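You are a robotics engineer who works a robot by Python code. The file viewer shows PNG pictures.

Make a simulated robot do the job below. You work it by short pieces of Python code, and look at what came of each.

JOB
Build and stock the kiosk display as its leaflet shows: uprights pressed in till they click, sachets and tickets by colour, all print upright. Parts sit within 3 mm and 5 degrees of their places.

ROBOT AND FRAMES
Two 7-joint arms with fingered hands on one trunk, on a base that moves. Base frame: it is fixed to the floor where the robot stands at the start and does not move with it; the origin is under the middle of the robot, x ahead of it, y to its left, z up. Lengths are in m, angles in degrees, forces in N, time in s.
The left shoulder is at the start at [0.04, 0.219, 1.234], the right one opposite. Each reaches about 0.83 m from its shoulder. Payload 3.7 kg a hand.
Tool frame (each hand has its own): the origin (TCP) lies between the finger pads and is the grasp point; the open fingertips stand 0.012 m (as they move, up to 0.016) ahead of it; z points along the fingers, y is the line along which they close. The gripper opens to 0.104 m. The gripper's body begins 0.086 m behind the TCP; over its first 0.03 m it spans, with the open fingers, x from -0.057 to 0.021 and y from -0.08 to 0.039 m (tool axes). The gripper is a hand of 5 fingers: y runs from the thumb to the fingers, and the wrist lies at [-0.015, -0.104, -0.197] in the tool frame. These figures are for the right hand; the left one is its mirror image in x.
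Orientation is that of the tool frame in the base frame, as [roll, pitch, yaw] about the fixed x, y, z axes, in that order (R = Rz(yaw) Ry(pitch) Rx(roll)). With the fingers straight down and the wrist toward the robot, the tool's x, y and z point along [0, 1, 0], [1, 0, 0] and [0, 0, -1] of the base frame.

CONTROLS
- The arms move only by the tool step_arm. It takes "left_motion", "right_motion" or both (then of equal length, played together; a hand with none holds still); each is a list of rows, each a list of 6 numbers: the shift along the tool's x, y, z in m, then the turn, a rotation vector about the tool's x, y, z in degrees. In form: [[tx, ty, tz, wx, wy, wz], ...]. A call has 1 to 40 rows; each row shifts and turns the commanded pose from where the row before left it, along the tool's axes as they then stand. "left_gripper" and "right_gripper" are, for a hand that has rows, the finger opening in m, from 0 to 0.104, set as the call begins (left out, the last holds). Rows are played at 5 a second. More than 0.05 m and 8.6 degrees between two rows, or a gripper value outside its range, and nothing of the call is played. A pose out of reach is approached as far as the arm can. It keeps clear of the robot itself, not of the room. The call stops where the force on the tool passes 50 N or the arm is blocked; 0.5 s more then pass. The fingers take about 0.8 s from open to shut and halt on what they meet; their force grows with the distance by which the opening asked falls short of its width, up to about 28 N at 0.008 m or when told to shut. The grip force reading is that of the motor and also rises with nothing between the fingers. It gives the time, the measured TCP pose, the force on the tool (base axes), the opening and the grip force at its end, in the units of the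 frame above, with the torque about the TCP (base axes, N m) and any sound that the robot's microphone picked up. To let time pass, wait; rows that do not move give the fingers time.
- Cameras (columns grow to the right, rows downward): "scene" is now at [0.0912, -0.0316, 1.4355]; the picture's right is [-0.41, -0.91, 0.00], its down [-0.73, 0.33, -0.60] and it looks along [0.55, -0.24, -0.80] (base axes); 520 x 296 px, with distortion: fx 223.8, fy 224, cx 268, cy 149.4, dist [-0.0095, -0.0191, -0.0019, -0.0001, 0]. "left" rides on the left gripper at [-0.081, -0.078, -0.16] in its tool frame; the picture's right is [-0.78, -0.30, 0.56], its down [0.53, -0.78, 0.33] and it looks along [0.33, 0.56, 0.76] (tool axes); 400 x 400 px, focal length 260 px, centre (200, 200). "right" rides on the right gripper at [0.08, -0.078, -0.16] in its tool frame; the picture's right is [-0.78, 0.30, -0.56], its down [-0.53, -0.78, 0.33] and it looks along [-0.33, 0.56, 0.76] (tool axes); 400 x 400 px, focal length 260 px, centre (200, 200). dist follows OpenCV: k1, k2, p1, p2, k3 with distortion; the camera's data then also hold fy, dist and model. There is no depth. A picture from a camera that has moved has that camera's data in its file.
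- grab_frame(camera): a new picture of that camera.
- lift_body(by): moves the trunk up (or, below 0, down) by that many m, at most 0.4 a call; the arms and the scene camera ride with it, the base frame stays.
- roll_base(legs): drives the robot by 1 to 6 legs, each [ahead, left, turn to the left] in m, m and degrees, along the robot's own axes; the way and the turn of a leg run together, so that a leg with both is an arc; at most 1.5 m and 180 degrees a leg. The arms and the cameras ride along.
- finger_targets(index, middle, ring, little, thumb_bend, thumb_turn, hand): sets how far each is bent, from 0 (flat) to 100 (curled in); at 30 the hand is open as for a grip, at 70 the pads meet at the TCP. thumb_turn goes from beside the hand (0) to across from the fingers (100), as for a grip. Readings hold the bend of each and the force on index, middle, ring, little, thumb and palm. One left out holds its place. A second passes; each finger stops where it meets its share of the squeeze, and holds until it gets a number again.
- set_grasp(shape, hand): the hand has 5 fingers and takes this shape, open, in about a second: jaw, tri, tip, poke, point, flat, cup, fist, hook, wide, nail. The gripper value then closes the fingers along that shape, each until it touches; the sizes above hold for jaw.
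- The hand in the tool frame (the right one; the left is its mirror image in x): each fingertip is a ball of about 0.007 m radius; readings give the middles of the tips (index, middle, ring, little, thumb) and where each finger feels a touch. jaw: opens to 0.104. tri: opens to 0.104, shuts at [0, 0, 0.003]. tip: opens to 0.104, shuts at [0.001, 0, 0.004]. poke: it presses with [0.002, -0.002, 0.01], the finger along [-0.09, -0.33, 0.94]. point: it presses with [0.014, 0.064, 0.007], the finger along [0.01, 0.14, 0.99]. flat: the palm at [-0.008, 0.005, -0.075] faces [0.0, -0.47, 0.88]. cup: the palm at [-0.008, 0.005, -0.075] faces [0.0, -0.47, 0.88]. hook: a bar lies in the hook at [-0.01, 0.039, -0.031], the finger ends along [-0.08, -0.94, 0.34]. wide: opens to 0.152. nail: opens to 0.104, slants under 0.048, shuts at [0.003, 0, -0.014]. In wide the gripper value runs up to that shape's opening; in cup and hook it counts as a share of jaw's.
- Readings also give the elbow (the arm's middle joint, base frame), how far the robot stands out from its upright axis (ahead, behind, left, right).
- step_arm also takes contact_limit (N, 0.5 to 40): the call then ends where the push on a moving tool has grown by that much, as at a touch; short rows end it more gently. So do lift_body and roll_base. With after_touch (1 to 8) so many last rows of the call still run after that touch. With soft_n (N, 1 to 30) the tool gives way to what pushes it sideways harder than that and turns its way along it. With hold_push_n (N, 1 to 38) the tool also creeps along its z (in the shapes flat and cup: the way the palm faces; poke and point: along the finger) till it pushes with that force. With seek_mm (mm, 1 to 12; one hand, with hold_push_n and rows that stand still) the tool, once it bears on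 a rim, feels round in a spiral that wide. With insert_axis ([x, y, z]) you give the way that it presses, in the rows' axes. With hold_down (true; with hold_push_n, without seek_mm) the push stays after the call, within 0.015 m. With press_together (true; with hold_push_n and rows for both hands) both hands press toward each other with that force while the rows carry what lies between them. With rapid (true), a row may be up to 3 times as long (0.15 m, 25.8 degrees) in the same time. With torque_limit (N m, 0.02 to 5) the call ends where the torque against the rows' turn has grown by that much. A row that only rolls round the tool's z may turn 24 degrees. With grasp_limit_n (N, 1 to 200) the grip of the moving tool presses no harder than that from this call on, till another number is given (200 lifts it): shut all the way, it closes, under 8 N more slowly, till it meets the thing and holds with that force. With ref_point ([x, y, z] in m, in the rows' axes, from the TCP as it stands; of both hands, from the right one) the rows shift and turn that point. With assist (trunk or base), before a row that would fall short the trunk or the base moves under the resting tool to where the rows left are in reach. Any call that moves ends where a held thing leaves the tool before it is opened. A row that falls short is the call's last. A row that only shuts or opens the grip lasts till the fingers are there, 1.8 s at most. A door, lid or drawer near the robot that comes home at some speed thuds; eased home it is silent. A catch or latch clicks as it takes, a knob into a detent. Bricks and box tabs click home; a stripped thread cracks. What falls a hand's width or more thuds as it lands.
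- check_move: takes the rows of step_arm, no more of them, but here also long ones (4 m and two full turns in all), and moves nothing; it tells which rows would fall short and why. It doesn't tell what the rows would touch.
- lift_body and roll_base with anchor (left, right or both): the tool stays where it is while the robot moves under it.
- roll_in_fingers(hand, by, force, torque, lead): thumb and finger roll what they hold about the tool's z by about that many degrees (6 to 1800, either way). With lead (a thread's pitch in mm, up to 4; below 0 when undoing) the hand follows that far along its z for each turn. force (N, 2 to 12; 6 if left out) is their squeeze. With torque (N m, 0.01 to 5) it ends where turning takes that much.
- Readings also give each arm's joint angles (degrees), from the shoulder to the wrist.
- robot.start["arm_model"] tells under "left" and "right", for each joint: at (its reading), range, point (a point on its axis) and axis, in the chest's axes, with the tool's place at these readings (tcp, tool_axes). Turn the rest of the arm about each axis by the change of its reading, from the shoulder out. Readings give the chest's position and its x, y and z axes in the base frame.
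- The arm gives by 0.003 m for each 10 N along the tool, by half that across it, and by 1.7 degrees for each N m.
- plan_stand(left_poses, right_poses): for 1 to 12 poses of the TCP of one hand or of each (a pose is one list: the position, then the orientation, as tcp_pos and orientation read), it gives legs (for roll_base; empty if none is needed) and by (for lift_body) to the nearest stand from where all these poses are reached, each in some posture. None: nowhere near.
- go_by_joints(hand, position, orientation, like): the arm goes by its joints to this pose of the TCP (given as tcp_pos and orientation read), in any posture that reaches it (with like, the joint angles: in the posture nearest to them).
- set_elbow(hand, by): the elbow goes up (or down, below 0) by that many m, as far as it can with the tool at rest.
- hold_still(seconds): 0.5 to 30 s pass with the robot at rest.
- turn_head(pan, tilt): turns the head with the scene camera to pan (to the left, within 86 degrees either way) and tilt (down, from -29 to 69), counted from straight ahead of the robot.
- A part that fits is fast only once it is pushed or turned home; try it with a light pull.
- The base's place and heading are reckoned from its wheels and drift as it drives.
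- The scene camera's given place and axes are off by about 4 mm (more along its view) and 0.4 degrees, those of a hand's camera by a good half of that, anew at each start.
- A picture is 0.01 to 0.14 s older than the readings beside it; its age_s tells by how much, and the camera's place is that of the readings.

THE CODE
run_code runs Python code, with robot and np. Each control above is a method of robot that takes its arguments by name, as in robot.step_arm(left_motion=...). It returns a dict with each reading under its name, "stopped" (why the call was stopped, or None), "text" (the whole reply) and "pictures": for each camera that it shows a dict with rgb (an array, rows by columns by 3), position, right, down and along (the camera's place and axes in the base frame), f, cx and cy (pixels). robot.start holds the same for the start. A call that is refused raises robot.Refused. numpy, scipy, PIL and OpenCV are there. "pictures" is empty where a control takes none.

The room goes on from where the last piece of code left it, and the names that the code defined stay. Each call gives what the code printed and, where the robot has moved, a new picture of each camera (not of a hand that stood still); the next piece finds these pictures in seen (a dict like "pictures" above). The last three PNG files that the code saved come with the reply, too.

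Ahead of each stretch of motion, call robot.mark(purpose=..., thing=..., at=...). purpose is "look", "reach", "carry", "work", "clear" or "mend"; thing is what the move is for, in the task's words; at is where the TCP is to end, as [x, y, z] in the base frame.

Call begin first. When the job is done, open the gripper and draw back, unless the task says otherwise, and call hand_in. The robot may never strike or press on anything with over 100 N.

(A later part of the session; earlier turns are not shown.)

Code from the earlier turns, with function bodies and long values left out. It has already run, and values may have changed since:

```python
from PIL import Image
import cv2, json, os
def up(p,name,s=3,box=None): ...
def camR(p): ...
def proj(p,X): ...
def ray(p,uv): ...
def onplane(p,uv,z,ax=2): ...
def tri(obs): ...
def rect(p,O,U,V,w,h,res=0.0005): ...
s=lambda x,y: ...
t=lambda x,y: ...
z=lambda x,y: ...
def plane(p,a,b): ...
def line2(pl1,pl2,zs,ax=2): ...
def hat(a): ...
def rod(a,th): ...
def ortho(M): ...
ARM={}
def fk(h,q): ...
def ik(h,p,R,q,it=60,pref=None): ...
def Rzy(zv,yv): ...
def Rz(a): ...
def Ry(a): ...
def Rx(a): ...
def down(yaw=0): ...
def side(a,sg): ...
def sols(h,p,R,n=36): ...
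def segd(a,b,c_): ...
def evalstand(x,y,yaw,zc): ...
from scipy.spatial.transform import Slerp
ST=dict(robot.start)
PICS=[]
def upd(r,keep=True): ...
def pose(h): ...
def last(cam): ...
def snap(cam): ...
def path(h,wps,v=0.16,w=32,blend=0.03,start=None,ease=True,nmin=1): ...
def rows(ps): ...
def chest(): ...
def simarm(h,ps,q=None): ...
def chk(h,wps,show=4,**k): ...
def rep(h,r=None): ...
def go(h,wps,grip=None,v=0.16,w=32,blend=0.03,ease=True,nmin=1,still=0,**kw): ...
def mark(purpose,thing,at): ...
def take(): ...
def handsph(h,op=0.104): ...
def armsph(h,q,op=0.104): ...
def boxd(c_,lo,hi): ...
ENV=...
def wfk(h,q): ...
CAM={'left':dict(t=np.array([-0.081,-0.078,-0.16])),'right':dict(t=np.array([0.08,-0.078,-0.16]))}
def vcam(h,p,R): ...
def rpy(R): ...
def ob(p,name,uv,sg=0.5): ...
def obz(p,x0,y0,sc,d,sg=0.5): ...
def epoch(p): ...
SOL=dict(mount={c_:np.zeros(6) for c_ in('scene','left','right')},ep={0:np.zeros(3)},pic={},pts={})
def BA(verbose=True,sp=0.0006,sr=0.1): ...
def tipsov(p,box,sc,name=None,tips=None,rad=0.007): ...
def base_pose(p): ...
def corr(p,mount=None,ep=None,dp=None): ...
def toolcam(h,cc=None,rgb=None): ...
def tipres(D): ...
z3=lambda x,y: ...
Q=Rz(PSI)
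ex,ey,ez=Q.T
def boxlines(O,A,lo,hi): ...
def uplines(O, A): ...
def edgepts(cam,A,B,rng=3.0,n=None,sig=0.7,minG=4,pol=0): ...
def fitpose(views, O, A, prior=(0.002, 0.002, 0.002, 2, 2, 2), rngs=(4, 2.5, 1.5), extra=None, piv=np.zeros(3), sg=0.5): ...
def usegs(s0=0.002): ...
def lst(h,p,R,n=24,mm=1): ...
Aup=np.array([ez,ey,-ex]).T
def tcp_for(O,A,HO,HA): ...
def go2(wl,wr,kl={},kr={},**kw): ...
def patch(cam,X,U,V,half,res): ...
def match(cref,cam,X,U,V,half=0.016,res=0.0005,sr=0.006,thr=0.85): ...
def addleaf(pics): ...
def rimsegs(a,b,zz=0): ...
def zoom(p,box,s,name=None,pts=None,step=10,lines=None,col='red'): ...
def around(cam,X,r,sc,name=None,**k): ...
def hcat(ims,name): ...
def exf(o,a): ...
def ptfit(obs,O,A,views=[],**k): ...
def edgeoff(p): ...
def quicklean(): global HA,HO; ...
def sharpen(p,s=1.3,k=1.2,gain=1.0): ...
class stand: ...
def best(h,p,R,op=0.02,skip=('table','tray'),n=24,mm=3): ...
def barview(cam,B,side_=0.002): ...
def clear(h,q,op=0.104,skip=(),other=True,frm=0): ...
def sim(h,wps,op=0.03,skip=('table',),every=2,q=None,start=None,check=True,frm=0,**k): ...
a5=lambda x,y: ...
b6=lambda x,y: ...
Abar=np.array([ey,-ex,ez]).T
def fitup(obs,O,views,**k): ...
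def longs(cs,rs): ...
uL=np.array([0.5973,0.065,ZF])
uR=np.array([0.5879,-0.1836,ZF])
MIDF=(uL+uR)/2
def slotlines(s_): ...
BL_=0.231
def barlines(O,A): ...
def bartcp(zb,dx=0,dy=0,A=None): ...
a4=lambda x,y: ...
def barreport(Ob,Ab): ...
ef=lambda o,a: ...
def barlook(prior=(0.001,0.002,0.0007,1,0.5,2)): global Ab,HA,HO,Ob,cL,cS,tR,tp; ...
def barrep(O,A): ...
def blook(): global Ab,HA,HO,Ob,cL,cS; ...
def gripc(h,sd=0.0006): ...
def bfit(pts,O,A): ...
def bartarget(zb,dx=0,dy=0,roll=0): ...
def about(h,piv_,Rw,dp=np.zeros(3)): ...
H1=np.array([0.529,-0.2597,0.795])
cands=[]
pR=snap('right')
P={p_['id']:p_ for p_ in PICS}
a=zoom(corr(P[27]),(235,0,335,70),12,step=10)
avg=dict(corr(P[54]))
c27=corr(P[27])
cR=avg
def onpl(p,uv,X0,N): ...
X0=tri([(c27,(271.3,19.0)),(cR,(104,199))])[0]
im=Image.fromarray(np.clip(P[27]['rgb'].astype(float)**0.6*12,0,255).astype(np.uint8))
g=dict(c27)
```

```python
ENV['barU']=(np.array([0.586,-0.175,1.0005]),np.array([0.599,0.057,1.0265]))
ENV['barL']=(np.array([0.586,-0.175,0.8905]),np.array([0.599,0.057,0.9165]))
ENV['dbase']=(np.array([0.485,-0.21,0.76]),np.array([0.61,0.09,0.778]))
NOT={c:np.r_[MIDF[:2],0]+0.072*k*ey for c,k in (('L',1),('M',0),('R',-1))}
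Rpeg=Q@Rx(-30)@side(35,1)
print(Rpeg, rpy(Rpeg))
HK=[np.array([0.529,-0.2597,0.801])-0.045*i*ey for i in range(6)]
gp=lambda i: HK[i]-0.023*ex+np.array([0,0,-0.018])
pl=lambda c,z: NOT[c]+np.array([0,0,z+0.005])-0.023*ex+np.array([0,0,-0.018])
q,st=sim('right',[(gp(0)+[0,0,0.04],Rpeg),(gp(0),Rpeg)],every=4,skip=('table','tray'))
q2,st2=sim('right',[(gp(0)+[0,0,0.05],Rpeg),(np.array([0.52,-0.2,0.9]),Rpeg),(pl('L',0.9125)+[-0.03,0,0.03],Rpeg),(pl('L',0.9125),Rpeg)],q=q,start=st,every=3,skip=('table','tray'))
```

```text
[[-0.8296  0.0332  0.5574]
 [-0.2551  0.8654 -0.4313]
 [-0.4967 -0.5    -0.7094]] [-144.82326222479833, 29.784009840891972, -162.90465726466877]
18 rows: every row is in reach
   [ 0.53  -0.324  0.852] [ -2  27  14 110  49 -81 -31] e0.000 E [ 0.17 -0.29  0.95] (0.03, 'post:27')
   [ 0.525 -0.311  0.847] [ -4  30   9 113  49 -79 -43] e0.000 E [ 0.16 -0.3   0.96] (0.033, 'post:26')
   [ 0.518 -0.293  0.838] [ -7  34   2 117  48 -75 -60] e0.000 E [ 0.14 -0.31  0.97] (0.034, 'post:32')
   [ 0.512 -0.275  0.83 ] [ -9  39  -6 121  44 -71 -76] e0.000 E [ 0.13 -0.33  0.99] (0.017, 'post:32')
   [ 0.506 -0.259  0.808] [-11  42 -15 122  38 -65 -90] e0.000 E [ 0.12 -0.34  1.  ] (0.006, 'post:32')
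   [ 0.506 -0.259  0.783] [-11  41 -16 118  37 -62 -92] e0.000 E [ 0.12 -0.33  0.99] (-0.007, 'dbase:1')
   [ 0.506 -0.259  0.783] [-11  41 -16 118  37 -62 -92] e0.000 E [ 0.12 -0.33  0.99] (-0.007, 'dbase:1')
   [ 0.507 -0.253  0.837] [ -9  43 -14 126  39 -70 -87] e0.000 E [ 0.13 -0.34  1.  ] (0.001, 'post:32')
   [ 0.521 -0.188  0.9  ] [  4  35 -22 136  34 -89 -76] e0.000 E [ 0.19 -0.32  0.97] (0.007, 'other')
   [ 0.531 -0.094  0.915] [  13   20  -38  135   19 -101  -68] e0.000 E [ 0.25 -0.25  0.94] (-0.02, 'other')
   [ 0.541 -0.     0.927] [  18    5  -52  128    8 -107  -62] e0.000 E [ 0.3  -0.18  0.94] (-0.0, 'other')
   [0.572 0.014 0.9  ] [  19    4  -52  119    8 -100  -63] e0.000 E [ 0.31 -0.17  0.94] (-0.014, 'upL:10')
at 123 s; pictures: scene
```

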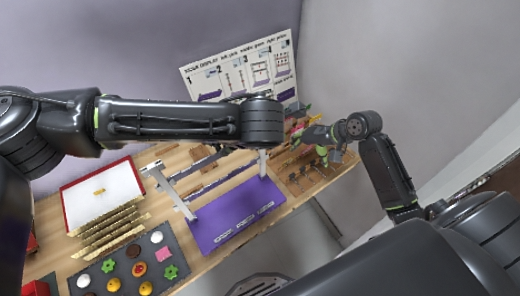

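```python
SHAPE={'left':'tri','right':'tip'}
def handsph(h,op=0.104):
    o=op/2; sp=[]; n={'jaw':4,'tri':2,'tip':1,'nail':1}[SHAPE[h]]
    xs={4:(0.006,-0.011,-0.028,-0.043),2:(0.009,-0.009,-0.028,-0.043),1:(0.003,-0.011,-0.028,-0.043)}[n]
    for i,x in enumerate(xs):
        if i<n: sp+= [([x,o+0.007,0.003],0.008),([x,o*0.7+0.026,-0.027],0.01),([x,0.032+o*0.3,-0.06],0.011)]
        else: sp+= [([x,-0.018,-0.05],0.009),([x,0.006,-0.042],0.011),([x,0.02,-0.065],0.012)]
    sp+=[([0,-o-0.007,0.003],0.008),([0,-o*0.6-0.025,-0.035],0.012),([0,-0.04,-0.08],0.022)]
    for x in (0.0,-0.033): sp+=[([x,0.015,-0.085],0.024),([x,-0.02,-0.105],0.024)]
    sp+=[([-0.015,-0.05,-0.127],0.035),([-0.015,-0.075,-0.158],0.042),([-0.015,-0.104,-0.197],0.058),([0.08,-0.082,-0.165],0.024),([0.045,-0.08,-0.163],0.012)]
    c_=np.array([s_[0] for s_ in sp]); r_=np.array([s_[1] for s_ in sp])
    if h=='left': c_[:,0]*=-1
    return c_,r_
print(ARM['right']['rng'])
def lst2(h,p,R,n=36,mm=3,op=0.016,skip=('table','tray')):
    C,Rc=chest(); so=sols(h,Rc.T@(np.array(p)-C),Rc.T@R,n); so.sort(key=lambda x:x[0][2])
    for q,m,E,W in so:
        if m>mm and q[5]<0 and (E[0]>0.2 or abs(E[1])>0.19) and E[2]<0.05: print('   ',np.round(q).astype(int),int(m),(Rc@E+C).round(2),clear(h,q,op,skip=skip,other=False),clear(h,q,op,skip=skip,other=False,frm=24))
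for roll in (0,-20):
  for i in (0,2):
    print('roll',roll,'hook',i); lst2('right',gp(i),Q@Rx(roll)@side(35,1))
for roll in (0,-20):
    print('place L',roll); lst2('right',pl('L',0.9125),Q@Rx(roll)@side(35,1),n=24)
```

```text
0.008, 'post:27') (0.008, 'post:27')
    [ -13   29    7  103   75  -72 -120] 41 [ 0.12 -0.28  0.96] (0.021, 'dbase:1') (0.022, 'post:27')
    [ -11   22   13  103   70  -79 -123] 35 [ 0.13 -0.25  0.94] (0.02, 'dbase:1') (0.036, 'post:27')
    [  -9   14   19  103   64  -87 -126] 28 [ 0.15 -0.22  0.93] (0.02, 'dbase:1') (0.049, 'post:28')
    [  -6    7   25  103   59  -94 -130] 21 [ 0.17 -0.18  0.92] (0.02, 'dbase:1') (0.056, 'post:28')
    [  -3    1   32  103   52 -100 -134] 14 [ 0.19 -0.16  0.92] (0.02, 'dbase:1') (0.064, 'post:28')
    [   2   -5   38  103   45 -106 -140] 8 [ 0.22 -0.13  0.92] (0.02, 'dbase:1') (0.072, 'post:28')
    [  66  -19  120  103  -42 -109  147] 4 [ 0.48 -0.12  1.1 ] (0.021, 'dbase:1') (0.054, 'upR:32')
    [  73  -14  129  103  -49 -103  141] 8 [ 0.49 -0.14  1.13] (0.021, 'dbase:1') (0.046, 'upR:32')
    [ 78  -9 136 103 -56 -97 136] 10 [ 0.5  -0.17  1.16] (0.021, 'dbase:1') (0.055, 'upR:25')
    [ 83  -4 144 103 -62 -90 132] 3 [ 0.5  -0.2   1.18] (0.022, 'dbase:1') (0.067, 'upR:25')
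roll 0 hook 2
    [  45   76  -91   88  158  -33 -162] 5 [ 0.19 -0.45  1.16] (-0.105, 'post:32') (-0.105, 'post:32')
    [  20   74  -60   88  142  -36 -151] 20 [ 0.17 -0.44  1.14] (-0.098, 'post:32') (-0.098, 'post:32')
    [   4   69  -37   88  129  -41 -143] 29 [ 0.15 -0.43  1.11] (-0.086, 'post:32') (-0.086, 'post:32')
    [  -5   63  -22   88  118  -47 -137] 34 [ 0.14 -0.42  1.09] (-0.079, 'post:26') (-0.079, 'post:26')
    [  -8   57  -11   88  108  -54 -134] 38 [ 0.13 -0.4   1.06] (-0.068, 'post:26') (-0.068, 'post:26')
    [ -10   50   -3   88  100  -61 -131] 40 [ 0.13 -0.37  1.03] (-0.054, 'post:26') (-0.054, 'post:26')
    [ -10   44    4   88   93  -68 -131] 41 [ 0.13 -0.35  1.01] (-0.041, 'post:27') (-0.041, 'post:27')
    [  -9   37   11   88   86  -75 -131] 39 [ 0.13 -0.33  0.98] (-0.038, 'post:27') (-0.038, 'post:27')
    [  -7   30   17   88   79  -82 -131] 32 [ 0.15 -0.3   0.96] (-0.03, 'post:27') (-0.03, 'post:27')
    [  -4   24   24   88   73  -89 -133] 25 [ 0.16 -0.27  0.95] (-0.018, 'post:27') (-0.018, 'post:27')
    [  -1   18   30   88   66  -96 -136] 18 [ 0.18 -0.25  0.94] (-0.005, 'post:27') (-0.005, 'post:27')
    [   3   13   36   88   58 -103 -139] 12 [ 0.21 -0.23  0.93] (0.008, 'post:27') (0.008, 'post:27')
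    [   7    7   43   88   50 -108 -144] 6 [ 0.24 -0.21  0.93] (0.022, 'post:27') (0.022, 'post:27')
    [  63   -5  114   88  -44 -112  151] 3 [ 0.47 -0.2   1.08] (0.037, 'post:22') (0.056, 'upR:32')
    [  69   -2  122   88  -53 -106  146] 8 [ 0.48 -0.22  1.11] (0.037, 'post:22') (0.052, 'upR:32')
    [  74    2  130   88  -61 -100  141] 14 [ 0.48 -0.24  1.14] (0.037, 'post:22') (0.061, 'rwall:29')
    [ 79   7 137  88 -68 -94 138] 10 [ 0.48 -0.26  1.16] (0.037, 'post:22') (0.061, 'rwall:29')
    [ 84  12 143  88 -75 -87 136] 3 [ 0.47 -0.29  1.19] (0.037, 'post:22') (0.06, 'rwall:29')
roll -20 hook 0
    [  79   64 -135  114   12  -16  -13] 12 [ 0.27 -0.45  1.19] (-0.063, 'post:32') (-0.063, 'post:32')
    [  62   69 -113  114   33  -19  -40] 29 [ 0.24 -0.45  1.17] (-0.097, 'post:32') (-0.097, 'post:32')
    [ 39  70 -85 114  44 -25 -58] 29 [ 0.21 -0.44  1.14] (-0.098, 'post:32') (-0.098, 'post:32')
    [ 17  68 -59 114  51 -31 -70] 29 [ 0.18 -0.43  1.11] (-0.087, 'post:32') (-0.087, 'post:32')
    [  3  63 -40 114  53 -38 -80] 29 [ 0.15 -0.41  1.08] (-0.069, 'post:32') (-0.069, 'post:32')
    [ -6  56 -27 114  54 -45 -87] 29 [ 0.14 -0.39  1.05] (-0.046, 'post:32') (-0.046, 'post:32')
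    [-11  48 -17 114  54 -52 -94] 29 [ 0.12 -0.36  1.02] (-0.017, 'post:32') (-0.017, 'post:32')
    [ -13   40   -9  114   52  -59 -101] 29 [ 0.11 -0.33  0.99] (0.008, 'dbase:1') (0.015, 'post:32')
    [ -14   32   -3  114   50  -66 -107] 29 [ 0.11 -0.29  0.97] (0.008, 'dbase:1') (0.051, 'post:32')
    [ -14   24    3  114   47  -72 -113] 29 [ 0.11 -0.26  0.95] (0.008, 'dbase:1') (0.071, 'post:27')
    [ -13   16    9  114   44  -79 -119] 29 [ 0.12 -0.22  0.94] (0.008, 'dbase:1') (0.086, 'post:27')
    [ -12    8   14  114   40  -84 -126] 29 [ 0.14 -0.18  0.93] (0.008, 'dbase:1') (0.096, 'post:28')
    [  -9    1   20  114   35  -90 -132] 23 [ 0.16 -0.14  0.92] (0.008, 'dbase:1') (0.105, 'post:28')
    [ 85 -18 142 114 -44 -79 124] 4 [ 0.51 -0.12  1.19] (0.009, 'dbase:1') (0.066, 'upR:25')
roll -20 hook 2
    [  72   75 -122  103   96  -11 -104] 24 [ 0.21 -0.46  1.19] (-0.11, 'post:32') (-0.11, 'post:32')
    [  41   77  -86  103   89  -19 -103] 40 [ 0.19 -0.45  1.17] (-0.106, 'post:32') (-0.106, 'post:32')
    [  13   74  -52  103   84  -27 -105] 40 [ 0.16 -0.44  1.14] (-0.096, 'post:32') (-0.096, 'post:32')
    [  -3   68  -30  103   80  -35 -107] 40 [ 0.14 -0.43  1.11] (-0.082, 'post:32') (-0.082, 'post:32')
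    [ -10   61  -17  103   76  -43 -109] 40 [ 0.12 -0.41  1.08] (-0.062, 'post:32') (-0.062, 'post:32')
    [ -13   54   -8  103   72  -51 -112] 40 [ 0.11 -0.38  1.05] (-0.039, 'post:32') (-0.039, 'post:32')
    [ -14   47   -1  103   69  -58 -116] 40 [ 0.11 -0.36  1.02] (-0.024, 'post:27') (-0.024, 'post:27')
    [ -13   39    5  103   64  -66 -119] 40 [ 0.11 -0.33  0.99] (-0.012, 'post:27') (-0.012, 'post:27')
    [ -12   32   11  103   60  -73 -123] 40 [ 0.12 -0.3   0.97] (0.001, 'post:27') (0.001, 'post:27')
    [ -10   24   17  103   55  -80 -128] 35 [ 0.13 -0.27  0.95] (0.015, 'post:27') (0.015, 'post:27')
    [  -7   17   22  103   50  -86 -133] 28 [ 0.15 -0.23  0.93] (0.029, 'post:27') (0.029, 'post:27')
    [  -4   10   28  103   44  -92 -138] 22 [ 0.18 -0.2   0.92] (0.038, 'post:22') (0.041, 'post:28')
    [   0    4   34  103   38  -97 -144] 17 [ 0.2  -0.18  0.92] (0.038, 'post:22') (0.049, 'post:28')
    [   5   -2   41  103   31 -102 -151] 13 [ 0.23 -0.15  0.92] (0.038, 'post:22') (0.057, 'post:28')
    [  10   -8   48  103   23 -106 -159] 9 [ 0.27 -0.13  0.93] (0.038, 'post:22') (0.065, 'post:28')
    [  62  -19  110  103  -35 -100  145] 4 [ 0.47 -0.12  1.08] (0.039, 'post:22') (0.06, 'upR:32')
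    [ 69 -15 118 103 -41 -95 138] 7 [ 0.49 -0.14  1.11] (0.039, 'post:22') (0.046, 'upR:32')
    [ 75 -11 126 103 -47 -89 132] 11 [ 0.5  -0.16  1.14] (0.039, 'post:22') (0.049, 'upR:32')
    [ 81  -7 134 103 -53 -83 127] 13 [ 0.5  -0.19  1.17] (0.039, 'post:22') (0.065, 'upR:25')
    [ 86  -1 141 103 -58 -76 123] 6 [ 0.5  -0.22  1.2 ] (0.039, 'post:22') (0.072, 'post:29')
place L 0
    [  97   22 -136  124   -3  -32   51] 11 [ 0.46 -0.31  1.26] (0.004, 'barL:12') (0.07, 'upR:28')
    [  86   30 -123  124   12  -33   26] 20 [ 0.44 -0.34  1.21] (0.004, 'barL:12') (0.072, 'upR:28')
    [  73   36 -108  124   24  -38    4] 20 [ 0.41 -0.36  1.15] (0.004, 'barL:12') (0.062, 'post:31')
    [ 57  38 -90 124  31 -44 -15] 20 [ 0.37 -0.36  1.09] (0.004, 'barL:12') (0.042, 'post:32')
    [ 41  36 -73 124  36 -52 -30] 20 [ 0.33 -0.35  1.04] (0.004, 'barL:12') (0.02, 'post:32')
    [ 28  30 -57 124  37 -60 -43] 20 [ 0.3  -0.31  0.99] (0.004, 'barL:12') (0.033, 'post:32')
    [ 17  22 -45 124  36 -68 -56] 20 [ 0.27 -0.27  0.95] (0.004, 'barL:12') (0.076, 'barU:29')
    [  8  12 -34 124  34 -76 -67] 20 [ 0.24 -0.21  0.93] (0.004, 'barL:12') (0.076, 'barU:29')
    [  2   1 -25 124  29 -83 -79] 20 [ 0.22 -0.15  0.92] (0.004, 'barL:12') (0.076, 'barU:29')
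place L -20
    [  97   13 -127  122   32  -48   20] 19 [ 0.49 -0.26  1.26] (-0.003, 'upL:10') (0.085, 'barU:29')
    [  86   19 -116  122   35  -56    6] 21 [ 0.47 -0.3   1.2 ] (-0.003, 'upL:10') (0.078, 'upR:27')
    [  73   24 -103  122   35  -64   -7] 21 [ 0.45 -0.31  1.14] (-0.003, 'upL:10') (0.076, 'upR:27')
    [ 59  25 -89 122  33 -71 -19] 21 [ 0.42 -0.31  1.08] (-0.003, 'upL:10') (0.084, 'upR:27')
    [ 45  23 -76 122  30 -78 -31] 21 [ 0.38 -0.29  1.03] (-0.003, 'upL:10') (0.085, 'barU:29')
    [ 33  19 -63 122  25 -85 -43] 21 [ 0.34 -0.26  0.98] (-0.003, 'upL:10') (0.085, 'barU:29')
    [ 22  12 -52 122  19 -90 -56] 21 [ 0.31 -0.22  0.95] (-0.003, 'upL:10') (0.085, 'barU:29')
    [ 12   3 -42 122  12 -93 -69] 21 [ 0.27 -0.16  0.93] (-0.003, 'upL:10') (0.085, 'barU:29')
at 123 s; pictures: none, as the robot has not moved
```

```python
from scipy.spatial.transform import Rotation as Rot
occ=np.zeros((400,400),np.uint8)
cv2.fillPoly(occ,[np.array([(0,215),(55,182),(105,145),(140,148),(200,180),(228,215),(225,290),(185,310),(110,305),(60,400),(0,400)])],1)
dtr=cv2.distanceTransform(np.pad(1-occ,1),cv2.DIST_L2,5)[1:-1,1:-1]
TP=[NOT[c]+[0,0,z]+dx*ex for c in 'LMR' for z,dx in ((0.935,0),(1.045,0),(0.905,-0.075),(1.015,-0.075))]+[NOT[c]+[0,0,0.79]-0.09*ex for c in 'LMR']+[NOT['L']+[0,0,1.09]+0.04*ey]
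TP=np.array(TP)
ENV['left clutter']=(np.array([0.455,0.12,0.75]),np.array([0.9,0.6,0.84]))
rng=np.random.default_rng(0); res=[]
qL=np.array(ST['left_joint angles']); C,Rc=chest()
for it in range(60000):
    cp=np.array([rng.uniform(0.36,0.55),rng.uniform(0.12,0.30),rng.uniform(0.95,1.15)])
    d=np.array([0.56,-0.04,0.94])-cp; d/=np.linalg.norm(d)
    d=Rot.from_rotvec(rng.normal(size=3)*0.25).apply(d); d/=np.linalg.norm(d)
    rr=np.cross(d,rng.normal(size=3)); rr/=np.linalg.norm(rr); M=np.array([rr,np.cross(d,rr),d])
    R=M.T@CAM['left']['R']; p=cp-R@CAM['left']['t']
    if p[1]<0.11 or p[2]<0.88: continue
    vc=vcam('left',p,R); uv=proj(vc,TP)
    if ((TP-cp)@d).min()<0.05: continue
    ok=(uv.min(1)>0)&(uv.max(1)<399); m=np.where(ok,dtr[np.clip(uv[:,1],0,399).astype(int),np.clip(uv[:,0],0,399).astype(int)],-1)
    if m[:12].min()<6: continue
    res.append((m.min(),m[:12].min(),p,R,cp))
print(len(res))
out=[]
for mm,m12,p,R,cp in res[:600]:
    q,e=ik('left',Rc.T@(p-C),Rc.T@R,qL)
    if e>1e-3: continue
    mg=np.min(np.minimum(q-ARM['left']['rng'][:,0],ARM['left']['rng'][:,1]-q))
    cl=clear('left',q,0.024,skip=('table',),other=False)
    ang=np.degrees(Rot.from_matrix(pose('left')[1].T@R).magnitude())
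    if cl[0]>0.025 and mg>4: out.append((np.linalg.norm(cp-[0.59,-0.06,0.96]),mm,m12,p,R,cp,q,cl,ang,mg))
out.sort(key=lambda o:o[0])
for o in out[:25]: print('%.3f'%o[0],round(o[1]),round(o[2]),o[3].round(3),np.round(rpy(o[4])),o[5].round(2),o[6].round(),o[7],round(o[8]),round(o[9]))
```

```text
1330
0.316 -1 18 [0.501 0.113 0.952] [-135.   55.   99.] [0.54 0.21 1.11] [  69.   73. -107.  129.  109.  -17.   39.] (0.041, 'upL:1') 80 15
0.322 -1 16 [0.522 0.111 0.945] [173.  40.  56.] [0.46 0.19 1.11] [  72.   74. -114.  139.    1.  -20.  112.] (0.029, 'upL:1') 60 5
0.332 -1 12 [0.504 0.111 0.91 ] [164.  48.  54.] [0.43 0.22 1.06] [  52.   72. -111.  133.  -59.  -23.  162.] (0.048, 'upL:4') 66 10
0.338 -1 6 [0.47  0.126 0.962] [-118.   53.  120.] [0.53 0.23 1.11] [  60.   80. -102.  135.  107.  -15.   48.] (0.077, 'upL:1') 86 9
0.338 -1 13 [0.496 0.12  0.926] [-130.   73.  102.] [0.54 0.26 1.05] [  81.   63. -140.  115.   38.   31.  104.] (0.041, 'left clutter:10') 94 7
0.339 -1 12 [0.525 0.12  0.923] [170.  64.  36.] [0.54 0.26 1.06] [  85.   60. -139.  111.   31.   33.   92.] (0.027, 'upL:4') 88 8
0.346 9 9 [0.533 0.11  0.973] [174.  59.  69.] [0.48 0.23 1.12] [ 49.  78. -96. 138. -40. -17. 162.] (0.029, 'upL:1') 72 6
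0.347 -1 33 [0.598 0.144 0.909] [146.  28.  25.] [0.51 0.27 1.02] [ 11.  67. -46. 112. -31.  21. 108.] (0.033, 'upL:0') 75 32
0.349 -1 24 [0.504 0.124 0.91 ] [-171.   72.   68.] [0.51 0.27 1.04] [ 22.  71. -72. 116.  -1.  21. 122.] (0.03, 'left clutter:10') 88 28
0.349 0 15 [0.532 0.13  0.968] [-163.   57.   82.] [0.52 0.24 1.13] [  81.   79. -121.  133.   47.   -4.   89.] (0.04, 'upL:1') 73 11
0.350 -1 19 [0.523 0.131 0.955] [169.  42.  42.] [0.48 0.23 1.11] [  98.   74. -140.  132.   37.    2.   74.] (0.04, 'upL:1') 69 7
0.350 -1 32 [0.549 0.128 0.915] [149.  51.  33.] [0.49 0.27 1.04] [-10.  60. -28. 117. -45.  23. 136.] (0.032, 'upL:3') 78 27
0.352 -1 24 [0.496 0.125 0.916] [-140.   71.  106.] [0.5  0.27 1.05] [ -6.  69. -45. 123. -22.  12. 149.] (0.033, 'left clutter:10') 88 21
0.352 -1 7 [0.494 0.117 0.921] [-173.   75.   66.] [0.5  0.27 1.04] [  9.  69. -59. 117.  -7.  22. 127.] (0.039, 'left clutter:10') 91 27
0.355 -1 10 [0.524 0.136 0.894] [146.  48.  -3.] [0.55 0.29 1.01] [  82.   52. -138.   96.   19.   51.   79.] (0.035, 'left clutter:9') 100 9
0.357 -1 24 [0.574 0.146 0.931] [155.  29.  17.] [0.52 0.27 1.07] [  94.   68. -136.  115.   15.   23.   76.] (0.035, 'upL:1') 80 11
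0.358 -1 28 [0.516 0.142 0.919] [-176.   63.   66.] [0.5  0.27 1.06] [ 23.  77. -72. 122.  -2.  12. 121.] (0.048, 'left clutter:10') 79 22
0.358 -1 19 [0.552 0.148 0.914] [156.  23.  17.] [0.48 0.27 1.05] [  78.   73. -121.  120.   -2.   15.   83.] (0.042, 'upL:4') 78 24
0.359 -1 6 [0.481 0.133 0.926] [169.  61.  36.] [0.49 0.27 1.07] [  76.   71. -130.  120.   19.   24.   94.] (0.058, 'left clutter:10') 86 17
0.362 20 20 [0.476 0.113 1.048] [ -46.   17. -172.] [0.54 0.29 1.02] [-33.  43.  -8. 129. 136. -41.  57.] (0.085, 'upL:1') 150 15
0.362 -1 18 [0.554 0.142 0.904] [148.  36.   8.] [0.52 0.29 1.03] [  68.   66. -113.  105.    3.   36.   84.] (0.036, 'upL:4') 89 34
0.363 -1 18 [0.457 0.12  1.02 ] [-71.  11. 174.] [0.55 0.29 1.06] [ 10.  84. -60. 139. 159. -17.  49.] (0.11, 'left clutter:17') 134 5
0.363 22 26 [0.528 0.146 0.976] [172.  36.  47.] [0.47 0.23 1.14] [  95.   82. -128.  138.   62.  -13.   48.] (0.048, 'upL:1') 62 6
0.363 14 14 [0.5   0.112 1.031] [ -66.  -28. -172.] [0.55 0.3  1.  ] [-15.  77. -31. 139. 155. -17.  94.] (0.08, 'upL:12') 169 5
0.364 18 18 [0.553 0.135 0.975] [142.  15.  30.] [0.42 0.24 1.07] [  80.   80. -128.  137.  -80.  -21.  152.] (0.037, 'upL:3') 69 7
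at 123 s; pictures: none, as the robot has not moved
```

```python
p0,R0_=pose('left'); pup=p0+np.array([0,0,0.035])
def evalpose(p,R,full=False):
    vc=vcam('left',p,R); cp=vc['position']; uv=proj(vc,TP)
    ok=(uv.min(1)>0)&(uv.max(1)<399)&((TP-cp)@vc['along']>0.05)
    m=np.where(ok,dtr[np.clip(uv[:,1],0,399).astype(int),np.clip(uv[:,0],0,399).astype(int)],-np.abs(uv-200).max(1)+200)
    return m,cp
def cost(x,verb=False):
    p=x[:3]; R=Rot.from_rotvec(x[3:]).as_matrix()@R0_
    m,cp=evalpose(p,R)
    ps=path('left',[(pup,R0_),(np.r_[p[0]*0.5+0.27,0.0,1.12],Slerp([0,1],Rot.from_matrix([R0_,R]))(0.35).as_matrix()),(p,R)],v=0.4,w=70,ease=False)
    o=simarm('left',ps); q=o[-1][0]
    mg=min(np.min(np.minimum(a[0]-ARM['left']['rng'][:,0],ARM['left']['rng'][:,1]-a[0])) for a in o[3:])
    cl=clear('left',q,0.024,skip=('table',),other=False); c_,r_=armsph('left',q,0.024); ymin=(c_[:,1]-r_).min()
    c=np.linalg.norm(cp-[0.58,-0.06,0.96])*100+np.maximum(0,10-m[:12]).sum()*0.3+np.maximum(0,5-m[12:]).sum()*0.02+max(0,0.03-cl[0])*500+max(0,8-mg)+o[-1][1]*1000+max(0,0.115-ymin)*300+max(0,q[5]+20)*0.3+max(0,cp[0]-0.53)*200+max(0,cp[2]-1.1)*30
    if verb: print('c %.1f'%c,p.round(3),np.round(rpy(R)),'cam',cp.round(3),q.round(),mg,cl,m.round(),ymin)
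    return c
from scipy.optimize import minimize
import time; t0=time.time(); best_=[]
for p,o_ in (((0.598,0.144,0.93),(146,28,25)),((0.553,0.135,0.975),(142,15,30)),((0.60,0.16,0.98),(150,10,20)),((0.528,0.146,0.976),(172,36,47))):
    R=Rot.from_euler('xyz',o_,degrees=True).as_matrix(); x=np.r_[p,Rot.from_matrix(R@R0_.T).as_rotvec()]
    sx=np.vstack([x]+[x+np.eye(6)[k]*(0.03 if k<3 else 0.2) for k in range(6)])
    s_=minimize(cost,x,method='Nelder-Mead',options=dict(maxfev=220,initial_simplex=sx)); cost(s_.x,True); best_.append(s_); print(time.time()-t0)
```

```text
c 39.9 [0.578 0.142 0.952] [155.  17.  41.] cam [0.452 0.216 1.081] [  67.   78. -108.  137.  -20.  -20.  103.] 1.0 (0.03, 'upL:0') [ 61.  59.  53.  66. 103.  31.  29.  33.  79.  10.  10.  10.  30.  12.  -3.  11.] 0.11500181472055107
31.15559673309326
c 40.1 [0.573 0.141 0.949] [152.  14.  41.] cam [0.439 0.214 1.07 ] [  69.   78. -113.  138.  -32.  -25.  111.] 1.0 (0.031, 'upL:0') [ 60.  59.  55.  71. 104.  31.  30.  35.  80.  10.  10.  10.  23.   5. -10.  15.] 0.11499518956139326
55.31459879875183
c 38.2 [0.608 0.149 0.958] [164.  15.  17.] cam [0.53  0.25  1.105] [  78.   72. -102.  119.  119.  -25.  -36.] 4.569979197598428 (0.032, 'upL:1') [46. 55. 85. 58. 75. 28. 91. 30. 93. 10. 95. 10. 63. 71. 76.  7.] 0.11512844757652009
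60.52911138534546
c 40.0 [0.575 0.146 0.965] [177.  37.  48.] cam [0.53  0.224 1.138] [ 69.  77. -95. 127.  93. -23.  21.] 3.0097138954674847 (0.035, 'upL:0') [ 51.  60.  79.  47.  92.  31.  73.  25. 101.  10.  56.  10.  64.  80.  77.   4.] 0.11937817394674921
71.9670090675354
at 123 s; pictures: none, as the robot has not moved
```

```python
x=best_[2].x; pW=x[:3]; RW=Rot.from_rotvec(x[3:]).as_matrix()@R0_
sl=Slerp([0,1],Rot.from_matrix([R0_,RW]))
wl=[(p0+[0,0,0.04],R0_),(np.array([0.575,0.0,1.12]),sl(0.25).as_matrix()),(np.array([0.59,0.15,1.11]),sl(0.8).as_matrix()),(pW+[0,0.005,0],RW)]
q_,st_=sim('left',wl,op=0.024,every=1,v=0.2,w=40)
```

```text
16 rows: every row is in reach
   [ 0.593 -0.082  1.019] [  94   -6  -99  100   57 -108  110] e0.000 E [0.59 0.16 1.25] (0.004, 'barU:12')
   [ 0.593 -0.082  1.026] [  94   -6  -98  100   57 -108  110] e0.000 E [0.59 0.16 1.26] (0.004, 'barU:12')
   [ 0.593 -0.082  1.047] [  96   -5  -96  100   59 -109  109] e0.000 E [0.59 0.17 1.27] (0.011, 'barU:12')
   [ 0.589 -0.064  1.072] [  99    0  -93  108   60 -109  107] e0.000 E [0.59 0.19 1.28] (0.036, 'barU:12')
   [ 0.582 -0.034  1.095] [ 100    8  -90  118   61 -106  104] e0.000 E [0.6  0.24 1.29] (0.058, 'barU:0')
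   [ 0.577 -0.005  1.114] [ 101   17  -86  127   62 -102   99] e0.000 E [0.6  0.29 1.3 ] (0.049, 'upL:3')
   [0.577 0.023 1.118] [100  28 -84 134  62 -96  92] e0.000 E [0.6  0.35 1.29] (0.035, 'upL:3')
   [0.58  0.051 1.117] [ 98  39 -82 139  61 -86  83] e0.000 E [0.58 0.41 1.27] (0.027, 'upL:3')
   [0.583 0.078 1.115] [ 95  52 -80 142  63 -75  71] e0.000 E [0.55 0.47 1.26] (0.025, 'upL:3')
   [0.586 0.105 1.113] [ 92  63 -78 142  70 -62  55] e0.000 E [0.51 0.52 1.25] (0.026, 'upL:0')
   [0.588 0.133 1.111] [ 89  73 -78 139  82 -52  36] e0.000 E [0.47 0.55 1.24] (0.034, 'upL:0')
   [0.592 0.149 1.094] [ 85  78 -79 136  91 -45  18] e0.000 E [0.44 0.57 1.23] (0.038, 'upL:0')
   [0.596 0.151 1.059] [ 80  79 -83 133  94 -38   7] e0.000 E [0.44 0.57 1.22] (0.034, 'upL:1')
   [0.601 0.152 1.021] [ 74  78 -86 128  99 -33  -6] e0.000 E [0.45 0.56 1.21] (0.034, 'upL:1')
   [0.605 0.153 0.987] [ 70  76 -87 123 107 -30 -21] e0.000 E [0.45 0.56 1.2 ] (0.035, 'upL:1')
   [0.607 0.154 0.965] [ 66  74 -87 120 113 -29 -30] e0.000 E [0.46 0.56 1.19] (0.037, 'upL:1')
   [0.608 0.154 0.958] [ 65  73 -87 118 115 -29 -34] e0.000 E [0.46 0.55 1.19] (0.037, 'upL:1')
at 123 s; pictures: scene
```

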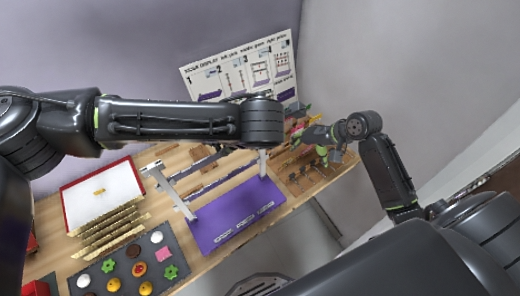

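```python
mark('clear','upper bar',pW+[0,0.005,0])
r=upd(robot.step_arm(left_motion=[[0.]*6],left_gripper=0.024)); rep('left',r)
r=go('left',wl,v=0.2,w=40)
take() if False else None
pL=snap('left'); pS=snap('scene'); cL=corr(pL); cS=corr(pS)
ObL=np.r_[MIDF[:2],0.8905]-Abar[:,0]*BL_/2; ObU=np.r_[MIDF[:2],1.0005]-Abar[:,0]*BL_/2
zoom(cL,(0,0,400,400),3,'a.png',step=20,lines=barlines(ObL,Abar)+barlines(ObU,Abar))
zoom(cS,(130,90,370,240),6,'b.png',step=10)
```

```text
left t 124.9 stop: None p [0.5928, -0.0815, 1.0208] o [173.5, -10.8, 88.8] F [-0.1, -0.4, -0.1] M [-0.01, -0.01, -0.03] w 0.0241 g 0.0 ff [0.0, 0.1, 0.0, 0.0, 0.0, 0.1] 
   q [93.8, -5.6, -98.8, 100.8, 56.8, -108.2, 110.8] E [0.5881, 0.167, 1.2558]
   >> left joints allow a turn about the tool's z of: [210.0, -50.0]
left t 129.1 stop: None p [0.6074, 0.1551, 0.9546] o [163.3, 15.1, 17.7] F [0.3, 1.1, -0.1] M [-0.02, 0.01, 0.0] w 0.0241 g 0.1 ff [0.0, 0.1, 0.0, 0.1, 0.0, 0.1] 
   q [69.9, 73.6, -93.9, 118.8, 117.5, -26.4, -35.7] E [0.46, 0.5547, 1.1997]
   >> left joints allow a turn about the tool's z of: [170.0, 0.0]
at 129 s; pictures: scene, left, a.png, b.png
```

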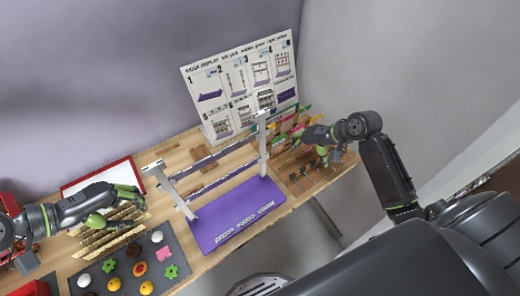

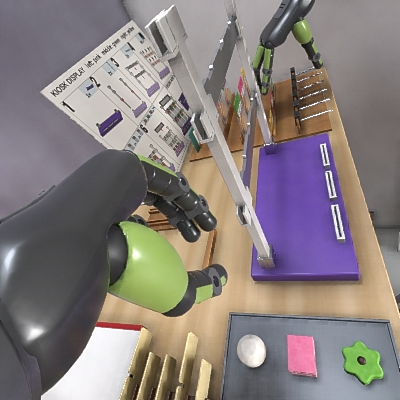

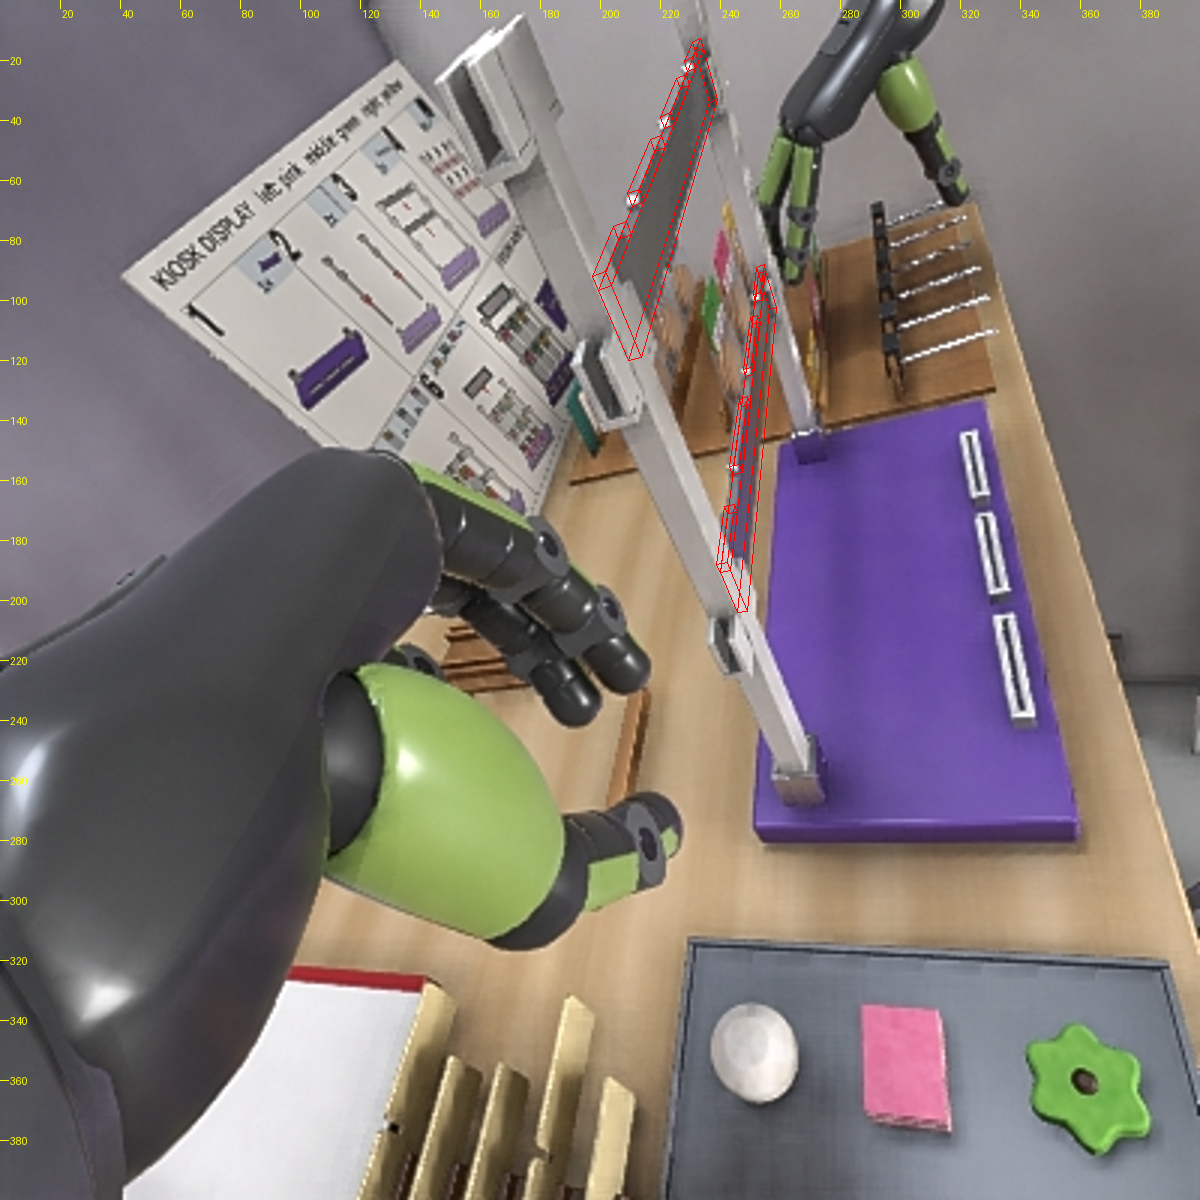

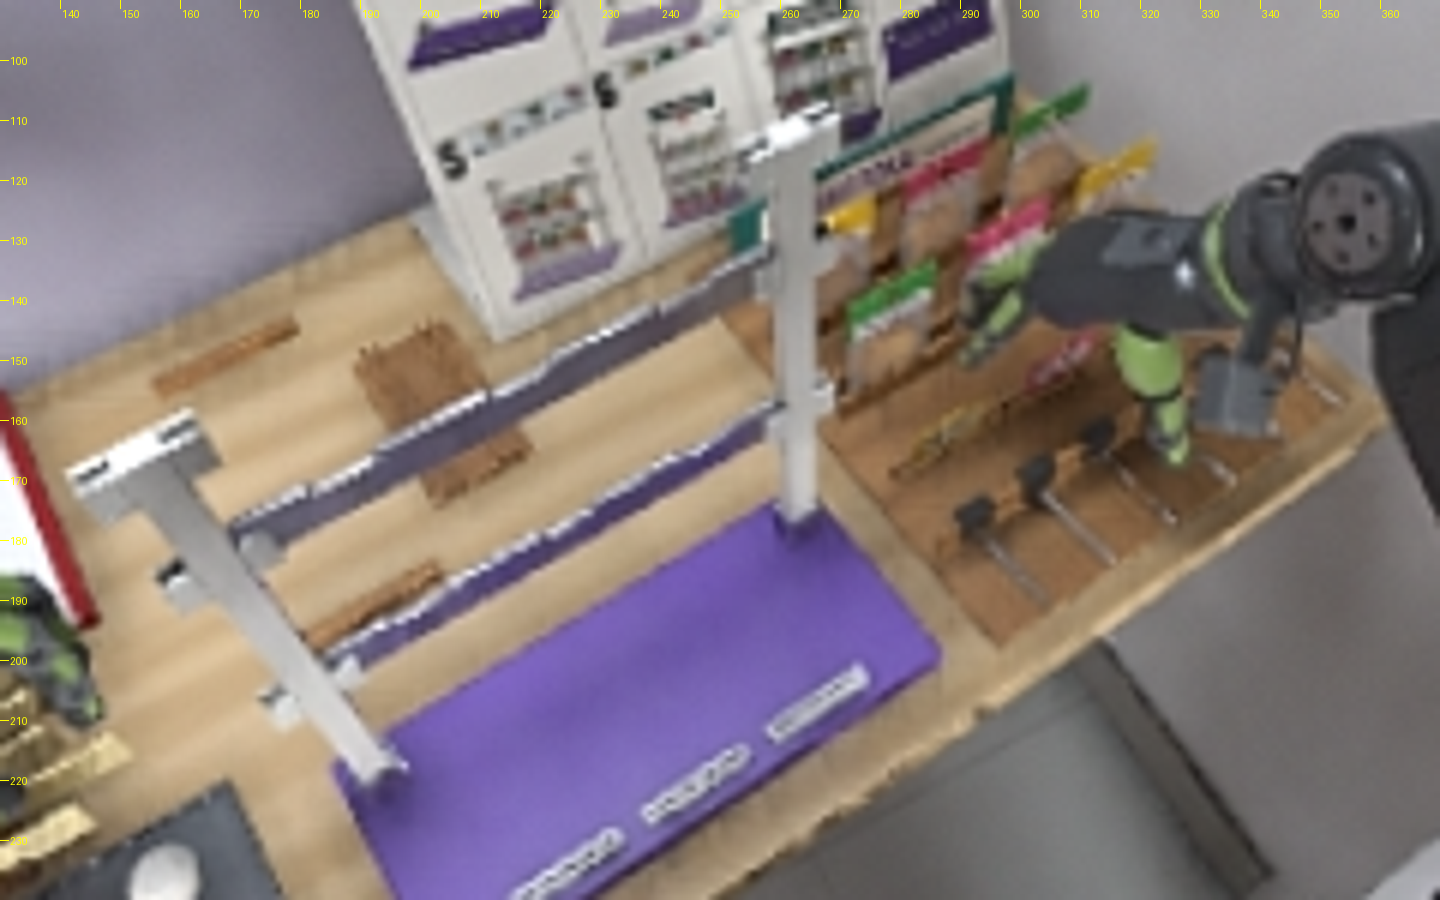

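```python
pR=snap('right')
addleaf([pL,pS,pR]); BA(False,sp=0.0006,sr=0.08)
for p_ in (pL,pS,pR): print(p_['id'],(SOL['pic'].get(p_['id'],np.zeros(6))*np.r_[[1e3]*3,[57.3]*3]).round(2))
cL=corr(pL);cS=corr(pS);cR=corr(pR)
LNS=barlines(ObL,Abar)+barlines(ObU,Abar)+uplines(uL,Aup)+uplines(uR,Aup)
zoom(cL,(140,0,400,290),5,'a.png',step=10,lines=LNS)
hcat([zoom(cL,(280,55,345,140),11,step=5),zoom(cL,(310,135,360,250),8,step=5)],'b.png')
zoom(cR,(0,0,200,150),7,'c.png',step=10,lines=LNS)
```

```text
115 left 17; 116 scene 22; 117 right 7; rms 0.3766803199294868
scene [-0.3 -2.6  2.6] [ 0.38 -0.52 -0.28] sd [1.8 1.8 1.2] [0.12 0.12 0.07]
left [0.  1.  1.8] [-0.28  0.   -0.06] sd [0.4 0.3 0.4] [0.04 0.06 0.06]
right [ 0.   1.5 -1.2] [ 0.04  0.   -0.12] sd [0.5 0.5 0.7] [0.1  0.09 0.06]
ep {0: array([ 0.0027,  0.0015, -0.0002])}
115 [ 0.53 -0.23  0.11 -0.02 -0.08 -0.03]
116 [ 0.02 -0.   -0.02  0.   -0.    0.  ]
117 [-0.01 -0.03 -0.06 -0.   -0.01  0.02]
at 129 s; pictures: a.png, b.png, c.png
```

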